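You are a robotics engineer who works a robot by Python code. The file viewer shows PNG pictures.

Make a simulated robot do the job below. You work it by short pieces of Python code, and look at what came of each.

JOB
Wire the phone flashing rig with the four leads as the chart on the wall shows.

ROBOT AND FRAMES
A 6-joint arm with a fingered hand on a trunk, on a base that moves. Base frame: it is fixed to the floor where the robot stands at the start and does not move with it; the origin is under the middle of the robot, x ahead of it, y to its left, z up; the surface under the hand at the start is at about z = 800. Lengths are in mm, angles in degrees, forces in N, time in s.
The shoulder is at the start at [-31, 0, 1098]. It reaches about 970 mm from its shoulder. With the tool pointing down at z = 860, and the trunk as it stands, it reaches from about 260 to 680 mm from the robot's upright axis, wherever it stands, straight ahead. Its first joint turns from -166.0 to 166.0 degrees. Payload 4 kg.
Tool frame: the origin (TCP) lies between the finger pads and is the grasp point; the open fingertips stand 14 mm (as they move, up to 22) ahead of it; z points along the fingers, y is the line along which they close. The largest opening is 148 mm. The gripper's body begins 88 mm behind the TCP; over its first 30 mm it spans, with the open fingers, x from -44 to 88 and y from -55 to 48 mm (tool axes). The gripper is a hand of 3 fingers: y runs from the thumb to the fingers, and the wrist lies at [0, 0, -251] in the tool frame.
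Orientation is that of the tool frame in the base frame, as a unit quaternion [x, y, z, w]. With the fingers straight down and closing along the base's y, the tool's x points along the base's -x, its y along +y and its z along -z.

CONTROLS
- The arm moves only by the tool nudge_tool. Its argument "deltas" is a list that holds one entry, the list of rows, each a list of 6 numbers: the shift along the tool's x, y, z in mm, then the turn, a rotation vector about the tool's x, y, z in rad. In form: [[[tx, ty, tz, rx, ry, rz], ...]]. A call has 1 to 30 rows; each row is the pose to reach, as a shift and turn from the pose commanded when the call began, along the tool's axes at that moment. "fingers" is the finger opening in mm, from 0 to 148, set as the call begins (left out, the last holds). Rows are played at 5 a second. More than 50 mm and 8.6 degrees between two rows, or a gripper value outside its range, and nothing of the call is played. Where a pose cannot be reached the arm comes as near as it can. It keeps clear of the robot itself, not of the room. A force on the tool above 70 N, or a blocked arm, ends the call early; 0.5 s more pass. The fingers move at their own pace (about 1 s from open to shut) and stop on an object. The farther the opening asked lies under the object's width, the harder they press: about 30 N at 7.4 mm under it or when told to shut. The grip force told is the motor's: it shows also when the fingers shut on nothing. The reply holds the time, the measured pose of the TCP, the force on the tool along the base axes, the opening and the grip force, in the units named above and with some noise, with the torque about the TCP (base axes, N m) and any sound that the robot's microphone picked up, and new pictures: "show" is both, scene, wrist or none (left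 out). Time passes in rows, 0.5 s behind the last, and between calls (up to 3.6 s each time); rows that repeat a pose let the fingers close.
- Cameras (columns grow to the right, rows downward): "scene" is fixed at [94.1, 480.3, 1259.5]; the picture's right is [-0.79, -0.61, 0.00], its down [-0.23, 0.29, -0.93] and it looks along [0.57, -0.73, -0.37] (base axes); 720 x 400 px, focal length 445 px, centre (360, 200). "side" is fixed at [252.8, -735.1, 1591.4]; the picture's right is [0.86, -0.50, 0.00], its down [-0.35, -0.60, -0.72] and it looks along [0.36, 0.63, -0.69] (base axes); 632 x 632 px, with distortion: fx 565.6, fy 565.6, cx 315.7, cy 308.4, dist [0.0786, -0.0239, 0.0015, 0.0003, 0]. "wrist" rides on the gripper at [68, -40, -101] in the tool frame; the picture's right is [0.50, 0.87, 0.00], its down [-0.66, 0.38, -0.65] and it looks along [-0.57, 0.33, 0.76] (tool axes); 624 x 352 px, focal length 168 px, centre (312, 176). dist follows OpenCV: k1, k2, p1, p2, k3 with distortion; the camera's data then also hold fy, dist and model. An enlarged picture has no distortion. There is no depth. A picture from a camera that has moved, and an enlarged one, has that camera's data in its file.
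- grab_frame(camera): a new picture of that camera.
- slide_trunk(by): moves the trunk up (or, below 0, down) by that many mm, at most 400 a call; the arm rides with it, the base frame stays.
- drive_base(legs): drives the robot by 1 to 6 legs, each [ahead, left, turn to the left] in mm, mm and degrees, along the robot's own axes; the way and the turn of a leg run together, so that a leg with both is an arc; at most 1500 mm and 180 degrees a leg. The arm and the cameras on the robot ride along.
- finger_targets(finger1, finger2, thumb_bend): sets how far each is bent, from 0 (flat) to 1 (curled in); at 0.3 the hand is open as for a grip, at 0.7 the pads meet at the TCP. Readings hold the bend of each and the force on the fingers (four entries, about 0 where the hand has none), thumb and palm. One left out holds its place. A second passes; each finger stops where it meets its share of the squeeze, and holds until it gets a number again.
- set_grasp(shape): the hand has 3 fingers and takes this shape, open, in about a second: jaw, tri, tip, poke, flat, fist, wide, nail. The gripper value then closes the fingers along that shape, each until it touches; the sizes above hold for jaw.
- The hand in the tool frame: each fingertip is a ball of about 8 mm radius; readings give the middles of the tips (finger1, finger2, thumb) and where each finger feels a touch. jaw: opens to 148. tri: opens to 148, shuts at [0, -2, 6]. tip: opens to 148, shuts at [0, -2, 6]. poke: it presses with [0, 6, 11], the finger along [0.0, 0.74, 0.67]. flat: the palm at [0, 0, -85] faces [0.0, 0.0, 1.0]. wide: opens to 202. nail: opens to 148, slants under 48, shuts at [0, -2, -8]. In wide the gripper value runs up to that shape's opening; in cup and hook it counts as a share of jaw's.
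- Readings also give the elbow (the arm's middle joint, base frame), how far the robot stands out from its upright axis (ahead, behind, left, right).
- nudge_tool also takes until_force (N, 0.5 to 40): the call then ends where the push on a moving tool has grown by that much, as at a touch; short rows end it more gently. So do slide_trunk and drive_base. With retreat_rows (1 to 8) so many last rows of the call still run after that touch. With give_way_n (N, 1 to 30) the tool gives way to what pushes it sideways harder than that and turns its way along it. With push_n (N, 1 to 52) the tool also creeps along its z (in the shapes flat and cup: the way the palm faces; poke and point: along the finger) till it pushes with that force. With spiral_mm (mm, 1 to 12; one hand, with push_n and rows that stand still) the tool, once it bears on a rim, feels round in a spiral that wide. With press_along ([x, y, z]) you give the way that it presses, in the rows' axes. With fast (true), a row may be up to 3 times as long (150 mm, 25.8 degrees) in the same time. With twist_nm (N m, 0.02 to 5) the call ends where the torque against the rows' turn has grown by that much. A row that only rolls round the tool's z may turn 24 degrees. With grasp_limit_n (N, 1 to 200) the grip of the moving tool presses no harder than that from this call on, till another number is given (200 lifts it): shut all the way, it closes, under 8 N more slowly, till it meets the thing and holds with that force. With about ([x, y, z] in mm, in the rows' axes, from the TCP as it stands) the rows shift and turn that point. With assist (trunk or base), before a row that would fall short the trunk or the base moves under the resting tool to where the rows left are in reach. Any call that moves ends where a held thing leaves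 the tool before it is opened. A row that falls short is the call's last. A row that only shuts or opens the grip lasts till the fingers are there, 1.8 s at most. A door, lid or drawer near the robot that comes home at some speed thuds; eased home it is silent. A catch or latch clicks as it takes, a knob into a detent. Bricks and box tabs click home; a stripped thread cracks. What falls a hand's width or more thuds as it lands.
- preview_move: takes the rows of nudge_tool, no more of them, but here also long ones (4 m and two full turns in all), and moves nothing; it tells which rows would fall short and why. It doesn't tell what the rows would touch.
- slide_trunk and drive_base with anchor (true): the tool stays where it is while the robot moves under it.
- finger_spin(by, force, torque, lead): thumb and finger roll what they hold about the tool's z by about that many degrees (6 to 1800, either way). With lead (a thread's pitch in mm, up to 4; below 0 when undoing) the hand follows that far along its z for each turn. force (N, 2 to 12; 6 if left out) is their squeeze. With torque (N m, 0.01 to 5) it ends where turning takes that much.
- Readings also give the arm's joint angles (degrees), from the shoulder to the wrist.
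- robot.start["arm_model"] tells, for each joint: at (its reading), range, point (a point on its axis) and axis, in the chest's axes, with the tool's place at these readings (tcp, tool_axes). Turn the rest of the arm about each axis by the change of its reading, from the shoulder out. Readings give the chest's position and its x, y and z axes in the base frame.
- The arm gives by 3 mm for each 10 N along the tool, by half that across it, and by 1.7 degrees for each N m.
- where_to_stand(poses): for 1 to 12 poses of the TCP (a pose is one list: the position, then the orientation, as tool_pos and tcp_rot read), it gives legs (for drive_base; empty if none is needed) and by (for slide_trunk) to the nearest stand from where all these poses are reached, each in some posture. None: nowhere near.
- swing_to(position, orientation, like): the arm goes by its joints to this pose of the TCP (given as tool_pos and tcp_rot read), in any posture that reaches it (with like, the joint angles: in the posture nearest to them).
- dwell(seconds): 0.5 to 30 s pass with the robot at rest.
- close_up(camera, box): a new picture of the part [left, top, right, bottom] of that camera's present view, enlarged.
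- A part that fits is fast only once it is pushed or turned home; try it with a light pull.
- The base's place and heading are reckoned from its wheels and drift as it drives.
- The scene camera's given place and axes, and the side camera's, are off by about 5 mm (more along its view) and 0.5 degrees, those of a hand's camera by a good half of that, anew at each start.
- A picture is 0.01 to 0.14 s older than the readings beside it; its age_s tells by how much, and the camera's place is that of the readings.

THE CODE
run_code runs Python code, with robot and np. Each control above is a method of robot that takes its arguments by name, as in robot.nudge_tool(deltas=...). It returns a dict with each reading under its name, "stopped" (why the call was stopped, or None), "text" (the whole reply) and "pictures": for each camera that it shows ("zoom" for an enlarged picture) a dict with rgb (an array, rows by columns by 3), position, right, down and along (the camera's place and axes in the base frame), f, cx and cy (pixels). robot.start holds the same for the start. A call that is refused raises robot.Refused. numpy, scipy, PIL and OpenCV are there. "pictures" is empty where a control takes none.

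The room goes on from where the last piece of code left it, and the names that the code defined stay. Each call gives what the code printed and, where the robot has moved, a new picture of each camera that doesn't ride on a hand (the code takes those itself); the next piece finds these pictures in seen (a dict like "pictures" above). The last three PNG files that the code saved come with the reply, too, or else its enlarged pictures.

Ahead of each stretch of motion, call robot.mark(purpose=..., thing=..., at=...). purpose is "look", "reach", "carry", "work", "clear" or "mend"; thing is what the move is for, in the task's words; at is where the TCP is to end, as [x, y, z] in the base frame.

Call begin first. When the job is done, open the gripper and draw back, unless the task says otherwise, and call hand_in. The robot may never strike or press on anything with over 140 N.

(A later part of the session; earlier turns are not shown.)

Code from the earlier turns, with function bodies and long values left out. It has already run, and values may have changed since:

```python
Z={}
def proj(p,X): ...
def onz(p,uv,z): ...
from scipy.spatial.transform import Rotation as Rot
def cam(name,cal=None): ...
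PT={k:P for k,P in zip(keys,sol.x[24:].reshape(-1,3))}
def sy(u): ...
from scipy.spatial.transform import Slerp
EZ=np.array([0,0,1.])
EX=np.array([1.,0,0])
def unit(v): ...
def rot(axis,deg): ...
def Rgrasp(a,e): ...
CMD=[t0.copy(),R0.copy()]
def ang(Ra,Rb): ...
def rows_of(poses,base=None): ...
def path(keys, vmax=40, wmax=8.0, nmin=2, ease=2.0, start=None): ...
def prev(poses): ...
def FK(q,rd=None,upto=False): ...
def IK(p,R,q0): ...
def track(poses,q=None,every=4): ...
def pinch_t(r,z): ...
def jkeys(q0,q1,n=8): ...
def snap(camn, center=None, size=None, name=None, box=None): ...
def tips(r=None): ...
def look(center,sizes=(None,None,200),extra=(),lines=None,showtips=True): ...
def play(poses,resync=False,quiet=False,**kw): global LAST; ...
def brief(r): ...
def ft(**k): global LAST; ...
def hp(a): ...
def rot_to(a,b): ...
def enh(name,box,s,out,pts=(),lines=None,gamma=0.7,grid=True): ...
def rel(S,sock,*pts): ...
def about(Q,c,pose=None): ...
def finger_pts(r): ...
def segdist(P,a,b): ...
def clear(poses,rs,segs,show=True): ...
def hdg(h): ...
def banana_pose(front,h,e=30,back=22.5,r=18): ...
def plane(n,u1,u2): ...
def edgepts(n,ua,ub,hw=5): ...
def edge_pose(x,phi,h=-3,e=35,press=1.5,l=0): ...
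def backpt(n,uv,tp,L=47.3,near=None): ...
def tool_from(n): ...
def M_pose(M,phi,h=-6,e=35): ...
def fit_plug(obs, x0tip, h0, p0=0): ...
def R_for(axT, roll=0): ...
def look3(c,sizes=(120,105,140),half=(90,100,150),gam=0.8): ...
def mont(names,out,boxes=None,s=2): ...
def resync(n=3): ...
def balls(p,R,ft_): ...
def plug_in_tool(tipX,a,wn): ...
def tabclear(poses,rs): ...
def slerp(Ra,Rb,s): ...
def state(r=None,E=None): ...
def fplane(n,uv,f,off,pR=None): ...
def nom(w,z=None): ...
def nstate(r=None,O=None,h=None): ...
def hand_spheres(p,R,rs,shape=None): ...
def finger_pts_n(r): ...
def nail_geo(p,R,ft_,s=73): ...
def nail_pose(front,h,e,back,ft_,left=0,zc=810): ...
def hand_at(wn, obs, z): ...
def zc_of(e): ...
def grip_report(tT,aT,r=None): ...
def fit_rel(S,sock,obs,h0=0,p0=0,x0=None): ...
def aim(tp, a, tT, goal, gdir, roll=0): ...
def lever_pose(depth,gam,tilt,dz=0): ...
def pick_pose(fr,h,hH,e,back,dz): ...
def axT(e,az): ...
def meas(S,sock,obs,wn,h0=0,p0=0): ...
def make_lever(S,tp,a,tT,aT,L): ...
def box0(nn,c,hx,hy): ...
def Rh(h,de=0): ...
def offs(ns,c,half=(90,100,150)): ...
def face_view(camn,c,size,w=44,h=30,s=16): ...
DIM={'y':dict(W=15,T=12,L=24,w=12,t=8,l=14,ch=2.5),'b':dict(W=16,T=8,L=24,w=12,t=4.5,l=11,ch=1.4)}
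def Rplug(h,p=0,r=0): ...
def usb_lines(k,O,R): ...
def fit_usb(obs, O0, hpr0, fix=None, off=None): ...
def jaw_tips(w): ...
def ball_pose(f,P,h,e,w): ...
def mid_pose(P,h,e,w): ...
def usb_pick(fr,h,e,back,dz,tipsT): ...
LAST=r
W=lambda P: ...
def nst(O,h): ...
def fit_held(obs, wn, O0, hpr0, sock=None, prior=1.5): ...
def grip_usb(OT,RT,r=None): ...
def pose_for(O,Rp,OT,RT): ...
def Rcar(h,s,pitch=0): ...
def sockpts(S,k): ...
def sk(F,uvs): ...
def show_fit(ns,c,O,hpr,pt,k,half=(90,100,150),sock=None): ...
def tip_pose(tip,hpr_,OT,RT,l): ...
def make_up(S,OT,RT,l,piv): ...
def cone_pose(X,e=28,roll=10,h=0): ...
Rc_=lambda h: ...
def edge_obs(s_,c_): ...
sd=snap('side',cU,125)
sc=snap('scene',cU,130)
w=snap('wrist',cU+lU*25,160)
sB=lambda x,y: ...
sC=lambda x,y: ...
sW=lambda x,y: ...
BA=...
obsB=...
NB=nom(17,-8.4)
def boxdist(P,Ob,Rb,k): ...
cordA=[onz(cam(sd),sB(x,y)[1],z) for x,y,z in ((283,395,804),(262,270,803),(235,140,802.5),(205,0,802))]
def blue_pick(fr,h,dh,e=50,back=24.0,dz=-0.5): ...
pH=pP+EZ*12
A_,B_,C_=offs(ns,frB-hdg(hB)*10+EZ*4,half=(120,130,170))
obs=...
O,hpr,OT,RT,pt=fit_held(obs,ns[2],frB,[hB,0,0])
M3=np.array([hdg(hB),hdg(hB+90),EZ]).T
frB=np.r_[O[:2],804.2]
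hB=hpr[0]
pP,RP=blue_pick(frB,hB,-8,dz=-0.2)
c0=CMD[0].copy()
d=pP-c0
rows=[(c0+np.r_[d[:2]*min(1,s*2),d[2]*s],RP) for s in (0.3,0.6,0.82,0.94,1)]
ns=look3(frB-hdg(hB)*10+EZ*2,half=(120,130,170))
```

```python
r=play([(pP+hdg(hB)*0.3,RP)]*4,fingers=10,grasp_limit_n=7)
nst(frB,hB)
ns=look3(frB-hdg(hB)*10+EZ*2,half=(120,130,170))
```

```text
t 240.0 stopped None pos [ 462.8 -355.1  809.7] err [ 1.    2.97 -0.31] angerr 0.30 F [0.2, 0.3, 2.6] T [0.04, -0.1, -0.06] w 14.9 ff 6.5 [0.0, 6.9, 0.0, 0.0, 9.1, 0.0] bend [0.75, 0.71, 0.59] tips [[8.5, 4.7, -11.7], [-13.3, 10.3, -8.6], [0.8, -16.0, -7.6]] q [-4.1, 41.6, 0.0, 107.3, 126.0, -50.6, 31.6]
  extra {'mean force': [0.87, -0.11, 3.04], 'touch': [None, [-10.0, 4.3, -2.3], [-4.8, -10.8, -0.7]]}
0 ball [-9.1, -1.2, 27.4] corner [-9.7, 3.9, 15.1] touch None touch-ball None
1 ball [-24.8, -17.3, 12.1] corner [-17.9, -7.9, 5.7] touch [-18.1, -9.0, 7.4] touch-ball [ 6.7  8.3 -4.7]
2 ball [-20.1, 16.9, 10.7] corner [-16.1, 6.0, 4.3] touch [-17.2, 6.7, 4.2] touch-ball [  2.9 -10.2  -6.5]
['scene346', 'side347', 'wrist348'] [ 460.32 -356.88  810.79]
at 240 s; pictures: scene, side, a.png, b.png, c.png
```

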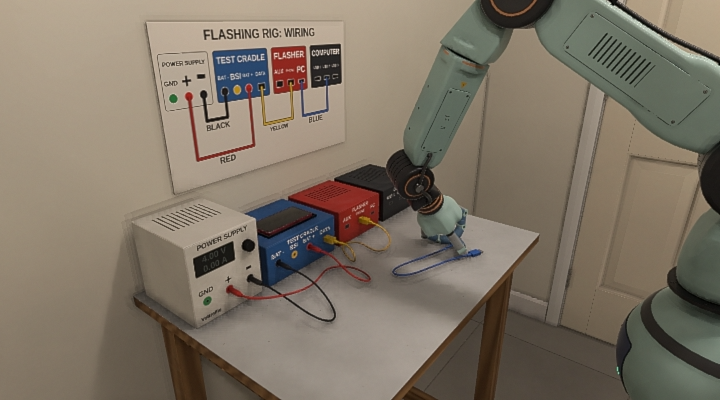

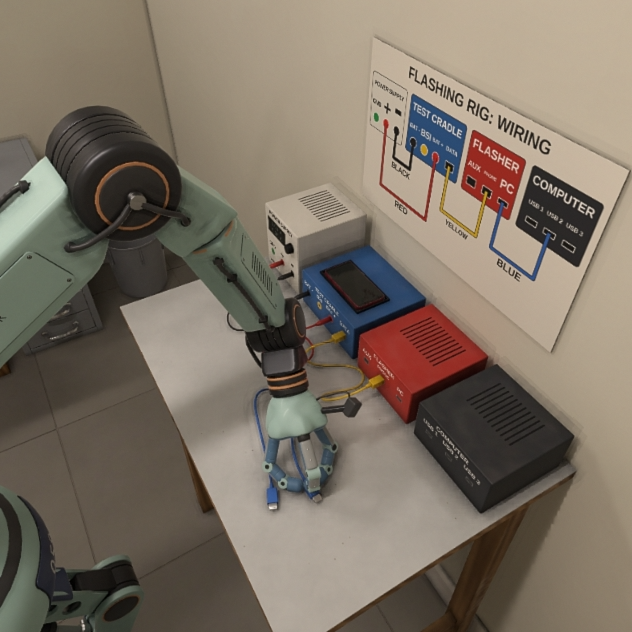

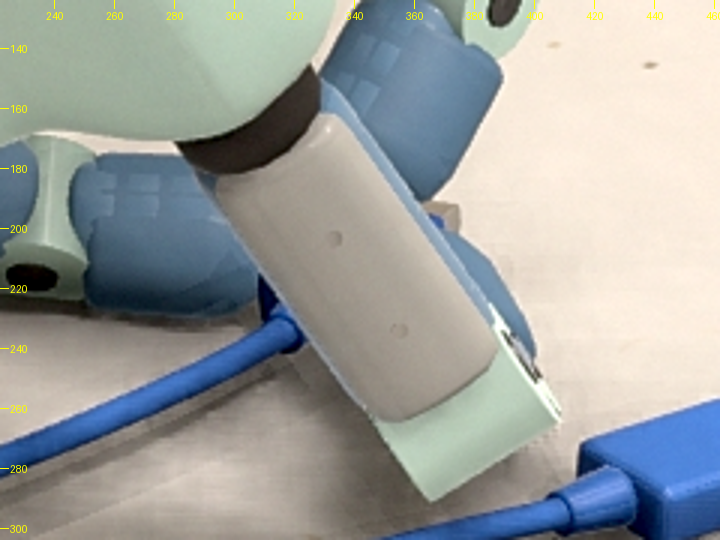

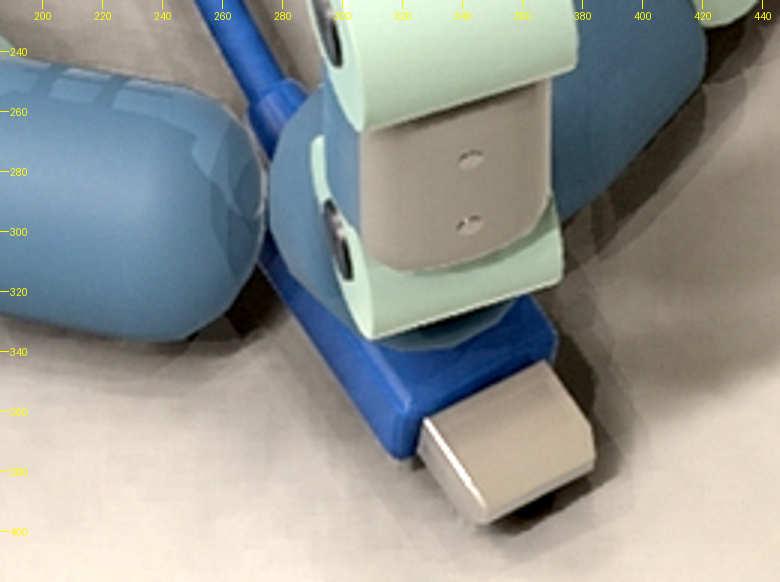

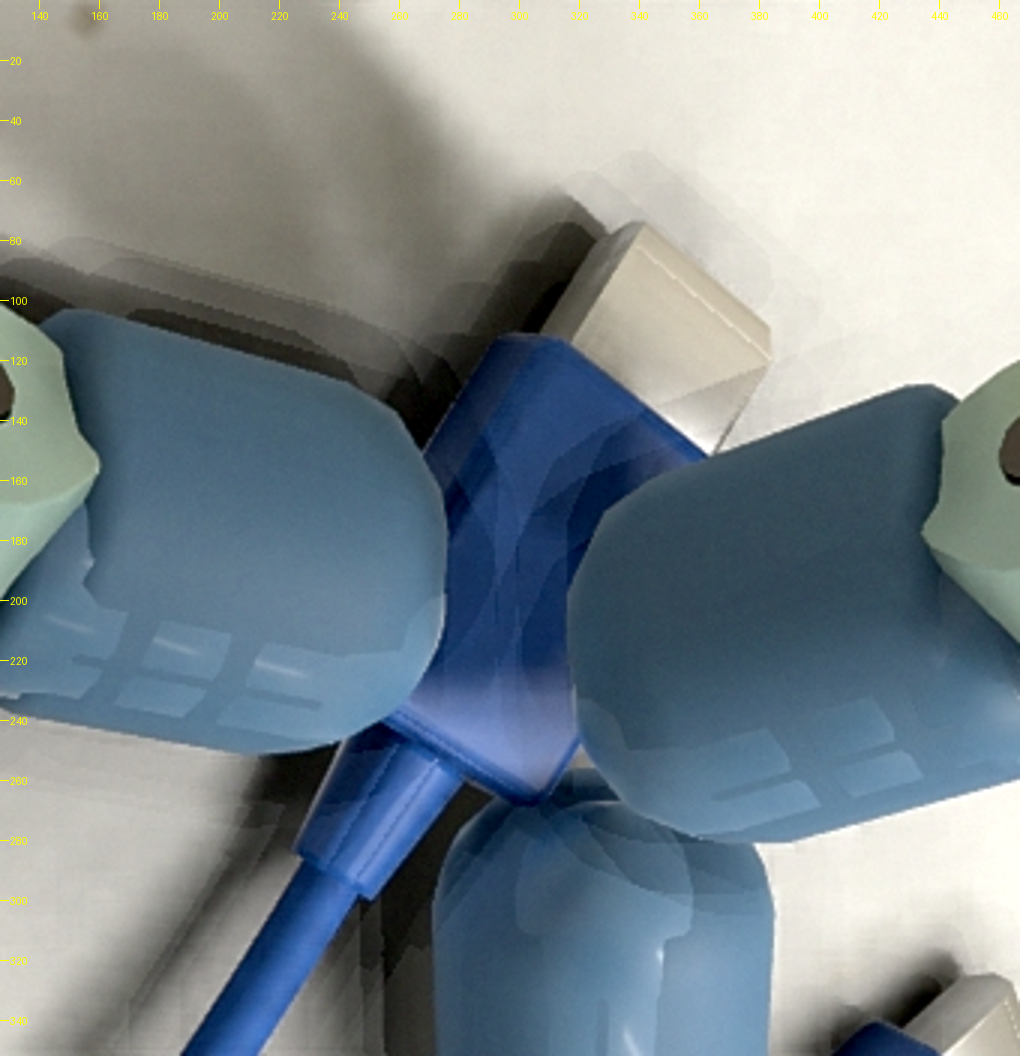

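```python
c0,Rc=CMD[0].copy(),CMD[1].copy()
RT=Rc.T@Rplug(hB,0,1);OT=Rc.T@(frB+EZ*0.8+hdg(hB)*0.5-(c0+EZ*1.2));print(OT)
S=np.array(PT['PC'],float);SP=sockpts(S,'b')
lift=[(c0+EZ*d,Rc) for d in (4,10,18)]
pG,RG=tip_pose(S+np.array([-12,0,1]),(0,10,0),OT,RT,8.9)
Rc_=lambda h,p=0:Rplug(h,p,0)@RT.T
keys=[(c0+np.array([5,6,46]),Rc_(-82,2)),(np.array([520,-330,884.]),Rc_(-48,7)),(np.array([585,-318,870.]),Rc_(-8,10)),(pG,RG)]
rows=path(keys,vmax=30,wmax=7.5,start=lift[-1])
print(len(rows));track(rows,every=3)
segY=[([636,-261.9,842.7],[660,-261.9,842.7],8),([627,-261.9,842.7],[636,-261.9,842.7],3),([627,-261.9,842.7],[580,-258,830],2)]
clear(rows[-4:],[11,16,16],segY)
robot.mark(purpose='carry',thing='blue lead plug to flasher PC',at=pG.tolist())
r=play(lift+rows,grasp_limit_n=8)
ns=look3(S-EX*14)
```

```text
[ 5.04 -0.26 11.66]
16
0 [ 462.12 -357.25  832.82] [ -4.33  38.24   0.   109.33 125.2  -51.09  30.19] 0.0
3 [ 476.13 -346.29  867.26] [ -7.56  31.94   0.   117.82 109.25 -47.95  30.11] 0.0
6 [ 513.02 -331.97  883.45] [ -8.3   29.05   0.   123.25  86.91 -43.53  33.44] 0.0
9 [ 544.23 -324.82  881.41] [ -3.85  28.41   0.   128.24  54.14 -38.98  44.3 ] 0.0
12 [ 580.35 -318.83  871.35] [  4.03  30.84   0.   127.87  16.31 -37.69  56.82] 0.0
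15 [ 626.2  -310.65  846.42] [  6.87  37.05   0.   119.33  -0.24 -35.21  61.99] 0.0
[ 580.35 -318.83  871.35] [56.35 53.27 33.11 67.55 55.87]
[ 602.58 -314.85  861.17] [35.77 32.69 18.89 39.52 45.64]
[ 620.27 -311.7   850.08] [18.55 15.56  5.8  19.81 34.55]
[ 626.2  -310.65  846.42] [13.34 10.61  1.29 13.86 30.9 ]
t 244.3 stopped None pos [ 625.4 -308.6  845.2] err [-0.8   2.05 -1.22] angerr 0.54 F [-0.8, -0.3, -0.6] T [0.01, -0.01, 0.0] w 13.2 ff 3.6 [0.1, 5.0, 0.0, 0.0, 5.1, 0.1] bend [0.74, 0.71, 0.59] tips [[9.2, 4.7, -10.6], [-12.3, 10.5, -7.9], [0.0, -16.0, -6.7]] q [6.6, 37.2, 0.0, 119.2, 0.1, -34.8, 61.7]
  extra {'touch': [None, [-10.0, 3.5, -0.7], [-3.6, -11.2, -0.8]]}
['scene349', 'side350', 'wrist351'] [ 625.24 -309.92  843.2 ]
at 244 s; pictures: scene, side, a.png, b.png, c.png
```

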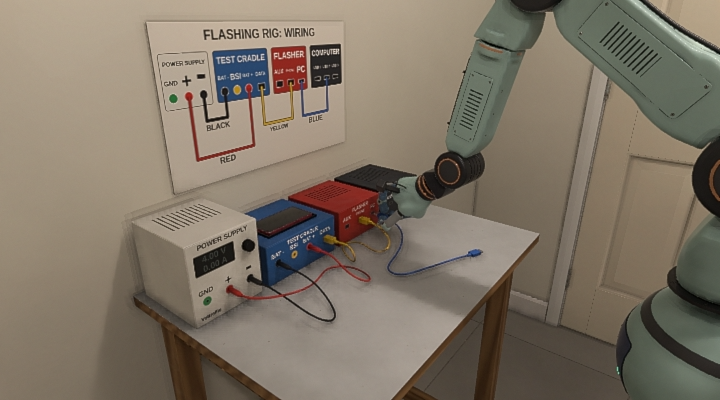

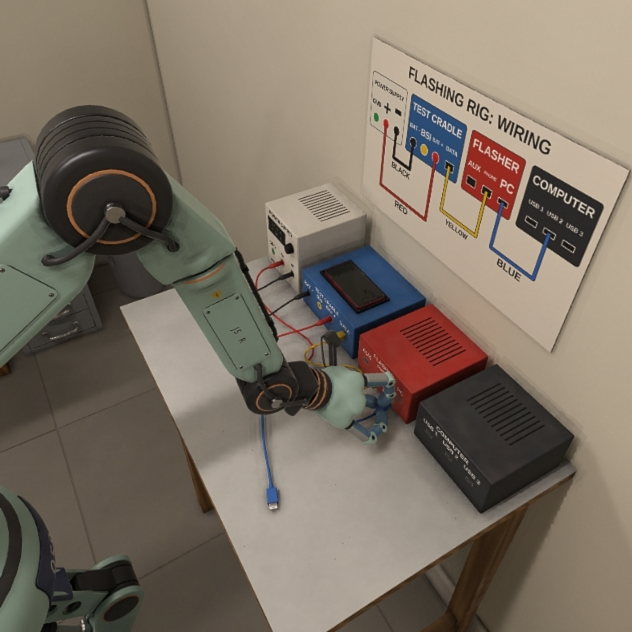

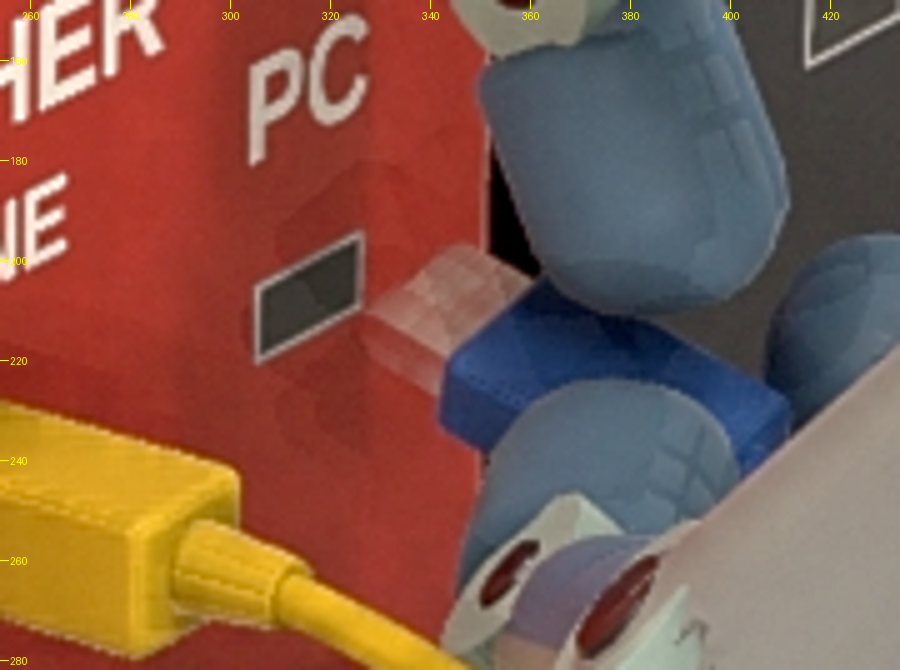

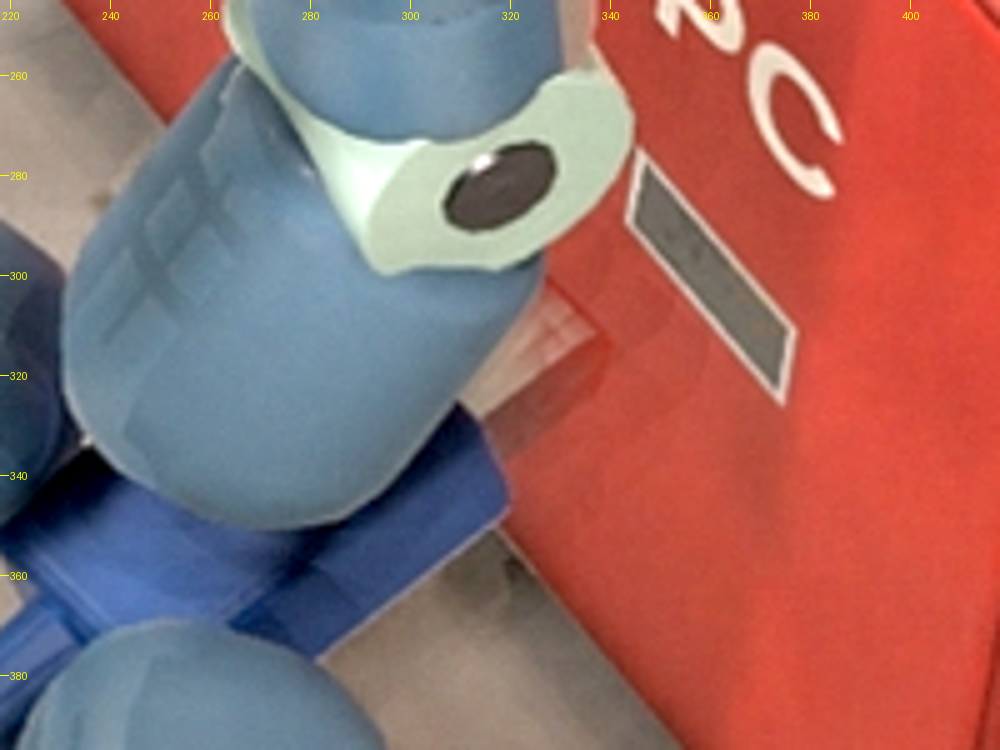

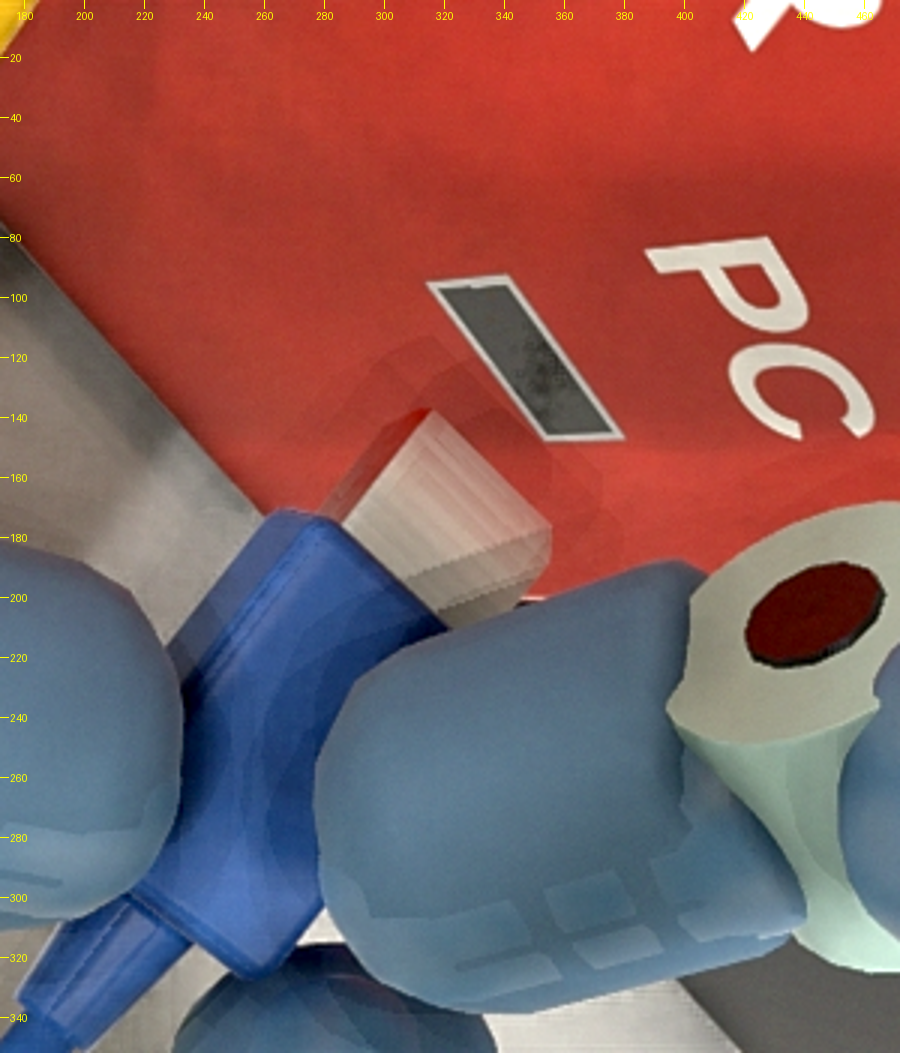

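```python
A_,B_,C_=offs(ns,S-EX*14)
sock=sk(A_,[(254,287),(364,229),(364,306),(255,365)])+sk(B_,[(638,143),(797,329),(783,408),(624,218)])+sk(C_,[(509,274),(626,440),(545,442),(425,283)])
obs=[A_(376,316)+((7.4,6,2.25),),A_(472,250)+((7.4,-6,2.25),),A_(443,366)+((0,7.6,3.6),),A_(439,425)+((0,7.6,-3.6),),A_(793,402)+((-23,-7.6,3.6),),
     B_(596,338)+((7.4,-6,2.25),),B_(482,417)+((0,-6,2.25),),B_(513,506)+((0,-7.6,-3.6),),
     C_(415,436)+((7.4,6,2.25),),C_(547,567)+((7.4,-6,2.25),),C_(433,408)+((8.9,6,1),),C_(552,524)+((8.9,-6,1),),C_(342,525)+((0,6,2.25),),C_(328,517)+((0,7.6,3.6),),C_(274,508)+((0,7.6,-3.6),),C_(258,985)+((-23,-7.6,3.6),),C_(48,1025)+((-32.2,0,0),)]
O,hpr,OT,RT,pt=fit_held(obs,ns[2],S-EX*20,[0,10,0],sock)
print('tip rel',O+Rplug(*hpr)[:,0]*8.9-S);grip_usb(OT,RT)
show_fit(ns,S-EX*14,O,hpr,pt,'b')
```

```text
O [ 640.2  -308.39  844.02] h,p,r [  2.71  15.24 -10.4 ] hand [ 625.59 -310.38  845.08] vs CMD [-0.61  0.27 -1.35] 
res [ 0.3 -0.2 -1.4 -1.3  0.2 -2.1 -1.4 -0.2  0.  -0.5 -2.3  1.4 -1.   1.7  1.3  0.1  0.3 -1.6  0.3 -1.3 -2.3 -0.2  0.3  3.4 -1.1  1.1 -0.1 -0.5  0.7 -1.5  0.8  0.1  0.7 -0.8 -0.   0.   1.6  0.6 -0.2
  0.5 -1.  -0.1 -0.3  0.1 -0.6]
in tool O [ 9.18  0.67 11.57] axis [0.79 0.25 0.56] off z 56.0
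tip rel [-10.11   1.55   3.62]
0 ball [-9.7 -4.7 21.1] joint [ 2.1 -8.9 35.8] c1 [-13.   -7.5   8.6] c2 [-11.2   2.3  10. ] touch None
1 ball [-27.4 -17.8   5.8] joint [-40.9 -31.3   3.3] c1 [-20.7  -7.8   0.2] c2 [-14.6 -14.6   4.2] touch [-21.3  -8.4   0.3]
2 ball [-22.7  15.6   7.9] joint [-30.4  33.1   9.8] c1 [-11.8   8.7   5. ] c2 [-19.7   5.7  -0.4] touch [-20.    7.5   1.6]
at 244 s; pictures: a.png, b.png, c.png
```

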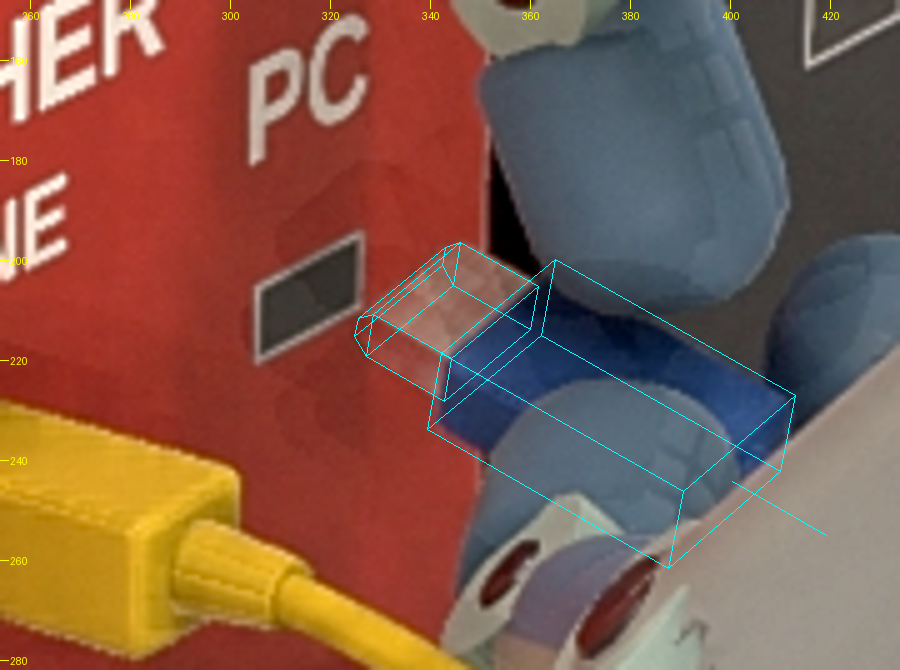

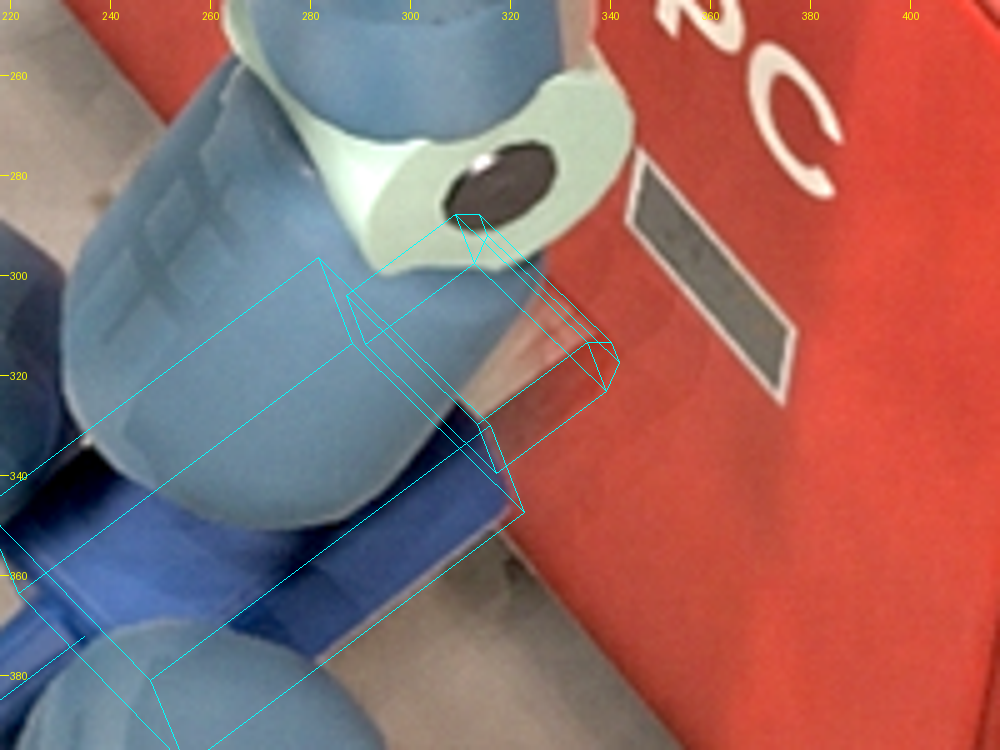

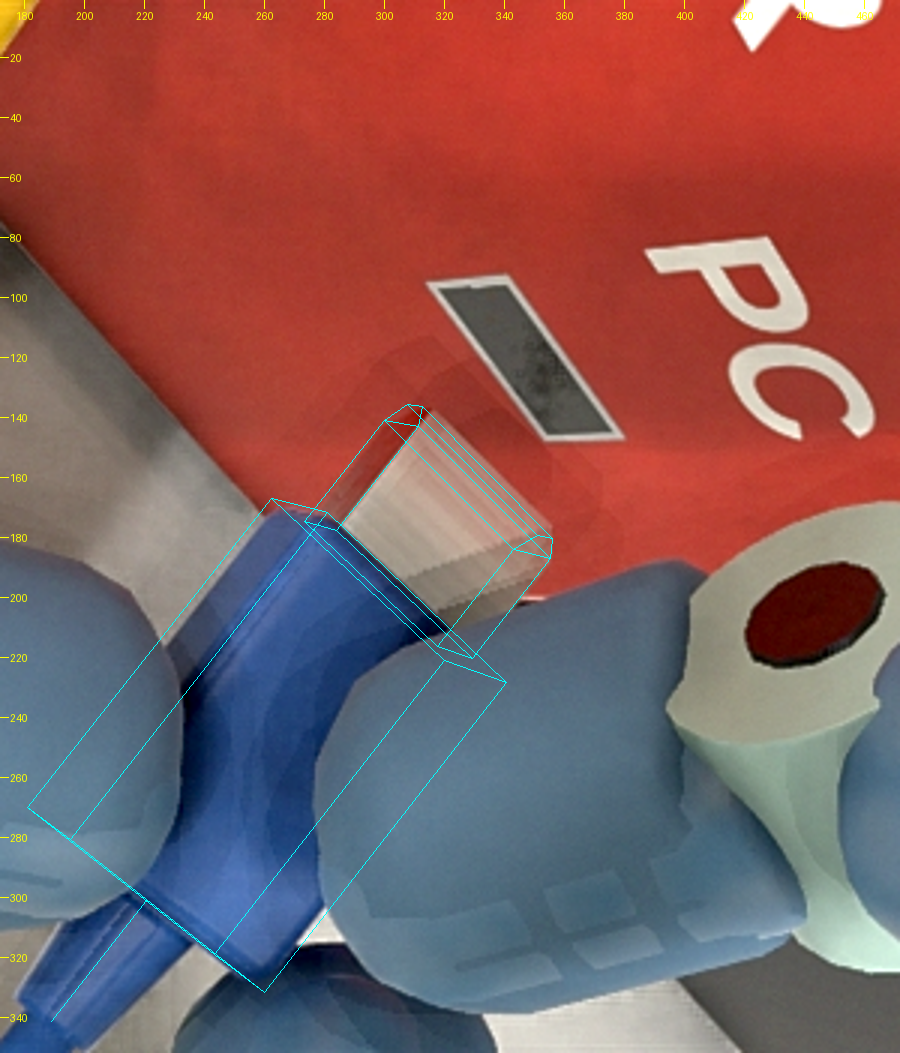

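```python
import inspect
CMD[0]=pt.copy()
print(S,SP,segY)
grip_usb(OT,RT)
print(LAST['text'])
rs=[np.hypot(*np.array(t)[:2]) for t in LAST['fingertips']];print(rs)
for d,pp in [(-4,15),(-4,10),(0,12),(3,12),(3,8),(5,4),(6,0)]:
    p,R=tip_pose(S+[d,0,0],(0,pp,0),OT,RT,8.9)
    print(d,pp,R[:,2],end=' ');clear([(p,R)],rs,segY)
    for g in nail_geo(p,R,LAST['fingertips']): print('    ',g['joint']-S,g['ball']-S)
```

```text
[ 658.89 -309.54  842.75] [array([ 658.89, -302.14,  846.4 ]), array([ 658.89, -316.94,  846.4 ]), array([ 658.89, -316.94,  839.1 ]), array([ 658.89, -302.14,  839.1 ])] [([636, -261.9, 842.7], [660, -261.9, 842.7], 8), ([627, -261.9, 842.7], [636, -261.9, 842.7], 3), ([627, -261.9, 842.7], [580, -258, 830], 2)]
0 ball [-9.7 -4.7 21.1] joint [ 2.1 -8.9 35.8] c1 [-13.   -7.5   8.6] c2 [-11.2   2.3  10. ] touch None
1 ball [-27.4 -17.8   5.8] joint [-40.9 -31.3   3.3] c1 [-20.7  -7.8   0.2] c2 [-14.6 -14.6   4.2] touch [-21.3  -8.4   0.3]
2 ball [-22.7  15.6   7.9] joint [-30.4  33.1   9.8] c1 [-11.8   8.7   5. ] c2 [-19.7   5.7  -0.4] touch [-20.    7.5   1.6]
time: 244.3
tool_pos: [625.4, -308.6, 845.2]
tcp_rot: [0.891, 0.174, 0.398, 0.133]
ft_force: [-0.8, -0.3, -0.6]
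wrist_torque: [0.01, -0.01, 0.0]
gripper_width: 13.2
finger_force: 3.6
shape: nail
bend: [0.74, 0.71, 0.59]
finger forces: [0.1, 5.0, 0.0, 0.0, 5.1, 0.1]
fingertips: [[9.2, 4.7, -10.6], [-12.3, 10.5, -7.9], [0.0, -16.0, -6.7]]
touch: [-, [-10.0, 3.5, -0.7], [-3.6, -11.2, -0.8]]
joint angles: [6.6, 37.2, 0.0, 119.2, 0.1, -34.8, 61.7]
elbow: [313.6, -260.9, 1327.9]
joints allow a turn about the tool's z of: [110.0, -230.0]
trunk travel left (down, up): [-250.0, 67.0]
robot x, y, heading: [52.7, -230.5, 0.0]
stands out: [598.0, 293.0, 357.0, 260.0]
chest position: [-10.7, -231.9, 1102.9]
chest axes: [[0.988, -0.0037, -0.1541], [0.0038, 1.0, 0.0], [0.1541, -0.0005, 0.9881]]
[np.float64(10.331021246711284), np.float64(16.172198366332267), np.float64(16.0)]
-4 15 [ 0.75  0.01 -0.66] [ 631.69 -311.69  841.26] [ 8.96  7.01  2.79  8.47 21.01]
     [-19.86  -8.95  32.77] [-27.4   -4.72  15.62]
     [-52.93 -31.3   -9.72] [-40.57 -17.83  -3.84]
     [-44.47  33.13  -0.72] [-36.59  15.63  -0.52]
-4 10 [ 0.69  0.01 -0.72] [ 631.65 -311.69  843.28] [ 9.09  7.27  5.08  5.71 25.46]
     [-16.94  -8.95  34.02] [-25.95  -4.72  17.6 ]
     [-53.59 -31.3   -5.42] [-40.77 -17.83  -0.64]
     [-44.38  33.13   2.81] [-36.51  15.63   2.33]
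0 12 [ 0.72  0.01 -0.7 ] [ 635.64 -311.69  842.47] [ 5.77  4.67  3.21  2.83 23.67]
     [-14.12  -8.95  33.55] [-22.55  -4.72  16.83]
     [-49.37 -31.3   -7.14] [-36.72 -17.83  -1.92]
     [-40.45  33.13   1.4 ] [-32.57  15.63   1.19]
3 12 [ 0.72  0.01 -0.7 ] [ 638.64 -311.69  842.47] [ 3.51  3.25  2.55 -0.17 23.67]
     [-11.12  -8.95  33.55] [-19.55  -4.72  16.83]
     [-46.37 -31.3   -7.14] [-33.72 -17.83  -1.92]
     [-37.45  33.13   1.4 ] [-29.57  15.63   1.19]
3 8 [ 0.67  0.01 -0.74] [ 638.68 -311.69  844.1 ] [ 3.84  3.82  4.42 -2.42 27.26]
     [-8.75 -8.95 34.45] [-18.32  -4.72  18.36]
     [-46.75 -31.3   -3.68] [-33.77 -17.83   0.65]
     [-37.26  33.13   4.22] [-29.41  15.63   3.46]
5 4 [ 0.62  0.01 -0.79] [ 640.83 -311.69  845.71] [ 3.13  4.23  5.23 -6.71 30.86]
     [-4.31 -8.95 35.19] [-14.99  -4.72  19.8 ]
     [-44.89 -31.3   -0.2 ] [-31.63 -17.83   3.21]
     [-34.87  33.13   7.01] [-27.09  15.63   5.71]
6 0 [ 0.56  0.01 -0.83] [ 642.09 -311.69  847.31] [  3.46   5.47   6.47 -10.48  34.48]
     [-0.84 -8.95 35.75] [-12.56  -4.72  21.15]
     [-43.78 -31.3    3.28] [-30.32 -17.83   5.76]
     [-33.28  33.13   9.78] [-25.61  15.63   7.94]
at 244 s; pictures: none, as the robot has not moved
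```

```python
g=tip_pose(S+[-3,0,0],(0,14,0),OT,RT,8.9)
rows=path([g],vmax=4,wmax=3.5,ease=1.5)
clear(rows[-1:],rs,segY)
robot.mark(purpose='carry',thing='blue plug to flasher PC',at=list(g[0]))
r=play(rows,until_force=4)
c=S-EX*10
ns=look3(c)
O0=S+[-3,0,0]-Rplug(0,14,0)[:,0]*8.9
show_fit(ns,c,O0,(0,14,0),CMD[0],'b')
```

```text
[ 632.66 -311.69  841.66] [ 8.13  6.37  2.99  6.93 21.89]
t 245.7 stopped None pos [ 633.5 -310.   842.1] err [0.84 1.69 0.44] angerr 0.37 F [0.0, 0.3, 0.2] T [0.0, -0.01, 0.02] w 12.8 ff 3.4 [0.0, 4.8, 0.1, 0.0, 4.7, 0.1] bend [0.74, 0.71, 0.6] tips [[9.9, 6.3, -9.9], [-12.6, 10.1, -6.8], [0.0, -16.0, -6.7]] q [10.3, 37.8, 0.0, 116.1, -18.5, -31.2, 83.2]
  extra {'touch': [None, [-9.8, 4.3, -1.1], [-4.2, -11.0, 0.0]]}
['scene352', 'side353', 'wrist354'] [ 634.04 -311.72  841.36]
at 246 s; pictures: scene, side, a.png, b.png, c.png
```

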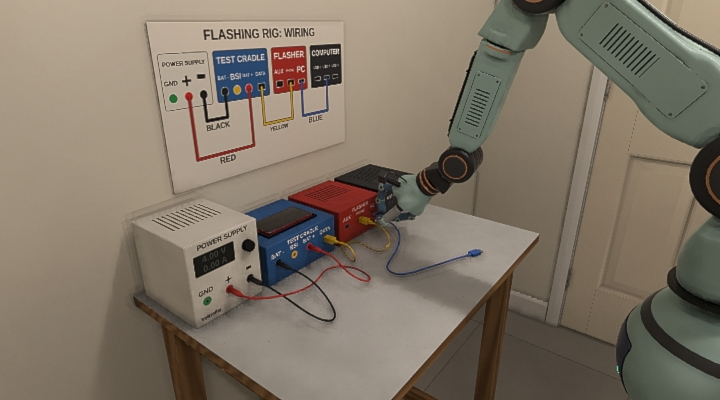

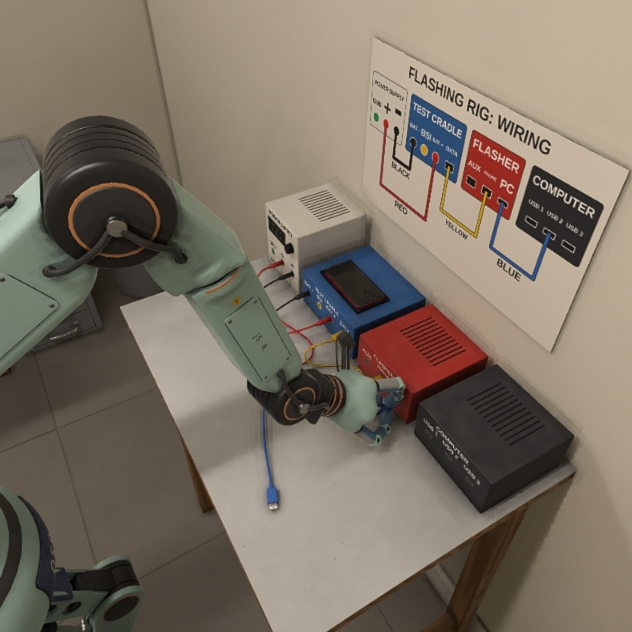

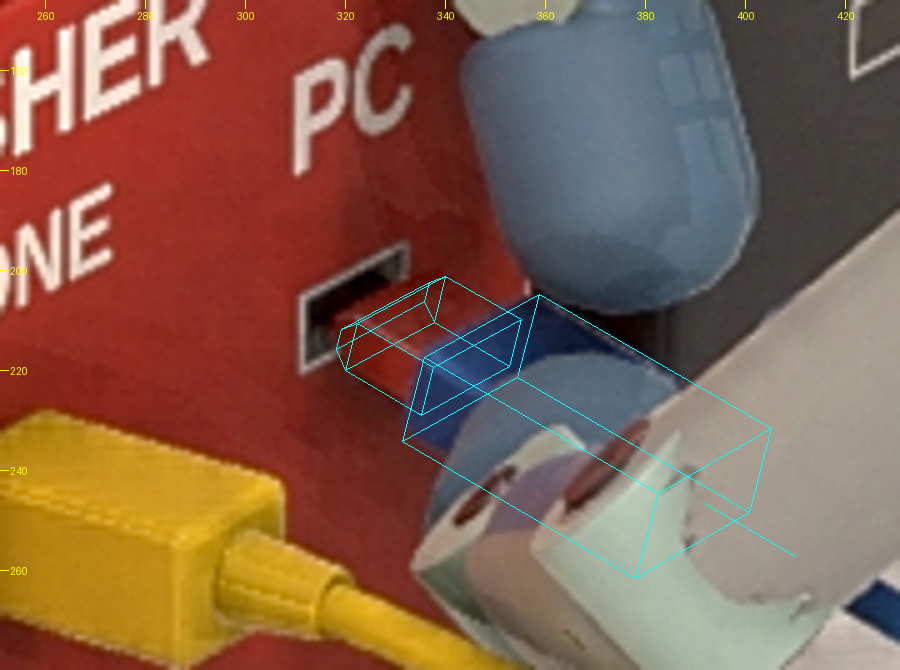

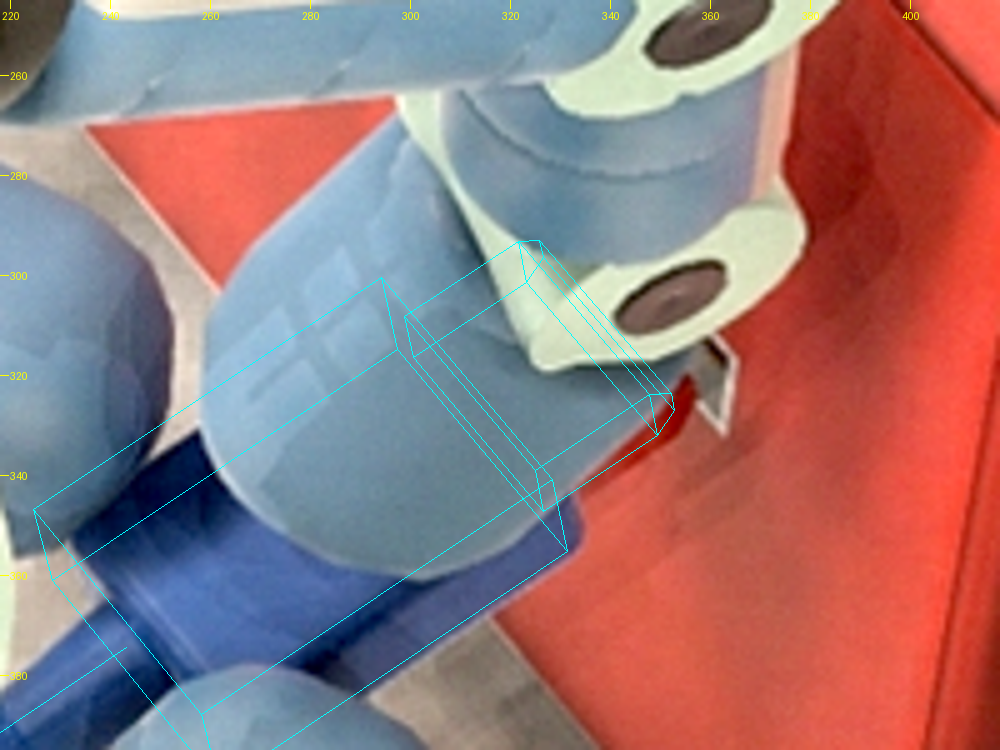

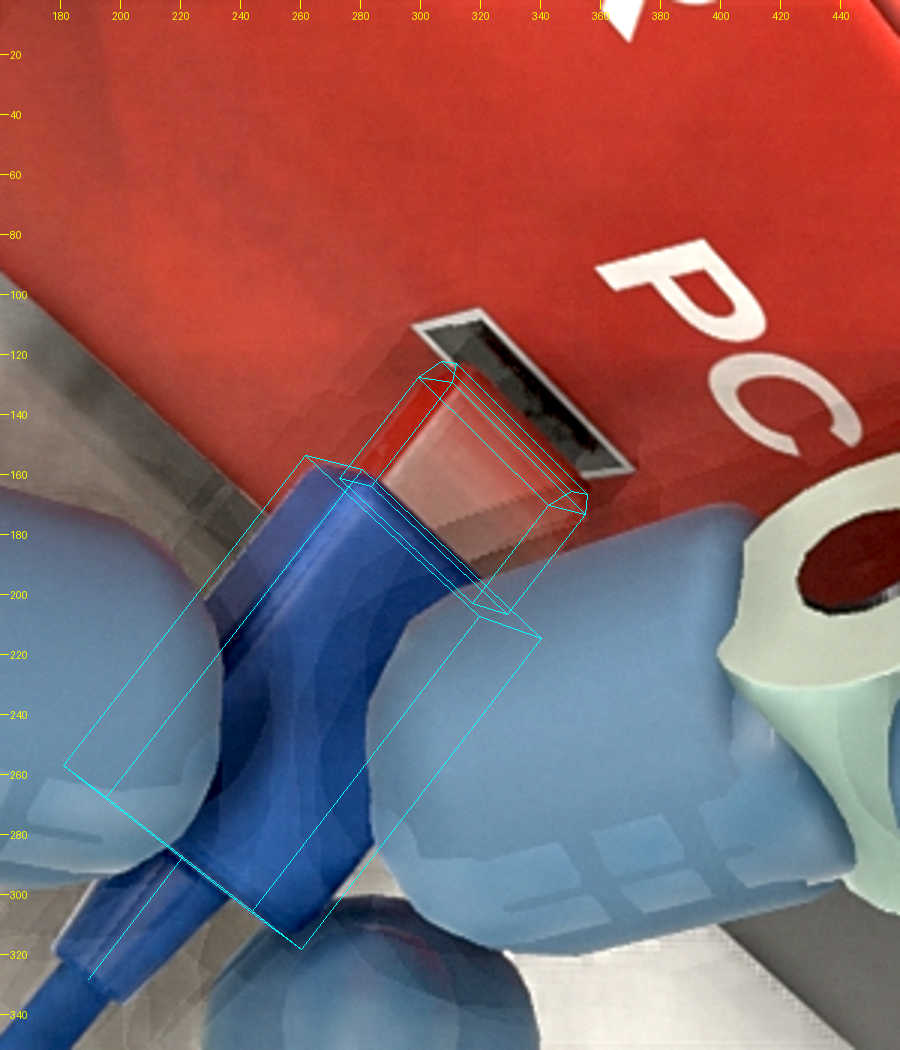

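```python
for n,o,h,camn in zip(ns,'abc',(90,100,150),('scene','side','wrist')):
    hv=int(h*(0.75 if camn!='wrist' else 1.2));u=proj(cam(n),c);H,W=Z[n]['rgb'].shape[:2]
    box=(int(max(u[0]-h,0)),int(max(u[1]-hv,0)),int(min(u[0]+h,W)),int(min(u[1]+hv,H)))
    enh(n,box,5 if h<=100 else 3,o+'.png',gamma=0.7)
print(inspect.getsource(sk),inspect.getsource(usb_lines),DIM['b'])
```

```text
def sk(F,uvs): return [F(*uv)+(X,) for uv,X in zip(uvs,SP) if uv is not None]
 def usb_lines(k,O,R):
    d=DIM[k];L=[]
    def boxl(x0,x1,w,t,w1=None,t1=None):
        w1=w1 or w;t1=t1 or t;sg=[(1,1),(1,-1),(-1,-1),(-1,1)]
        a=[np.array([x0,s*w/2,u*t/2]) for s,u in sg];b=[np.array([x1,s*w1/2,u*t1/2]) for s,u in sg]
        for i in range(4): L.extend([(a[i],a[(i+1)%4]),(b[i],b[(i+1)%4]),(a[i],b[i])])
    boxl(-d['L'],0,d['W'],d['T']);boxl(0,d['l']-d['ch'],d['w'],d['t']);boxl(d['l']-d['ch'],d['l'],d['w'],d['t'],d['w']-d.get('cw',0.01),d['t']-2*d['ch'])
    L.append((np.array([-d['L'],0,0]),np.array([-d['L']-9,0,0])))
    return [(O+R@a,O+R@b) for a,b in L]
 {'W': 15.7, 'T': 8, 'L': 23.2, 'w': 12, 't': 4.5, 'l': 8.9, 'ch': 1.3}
at 246 s; pictures: a.png, b.png, c.png
```

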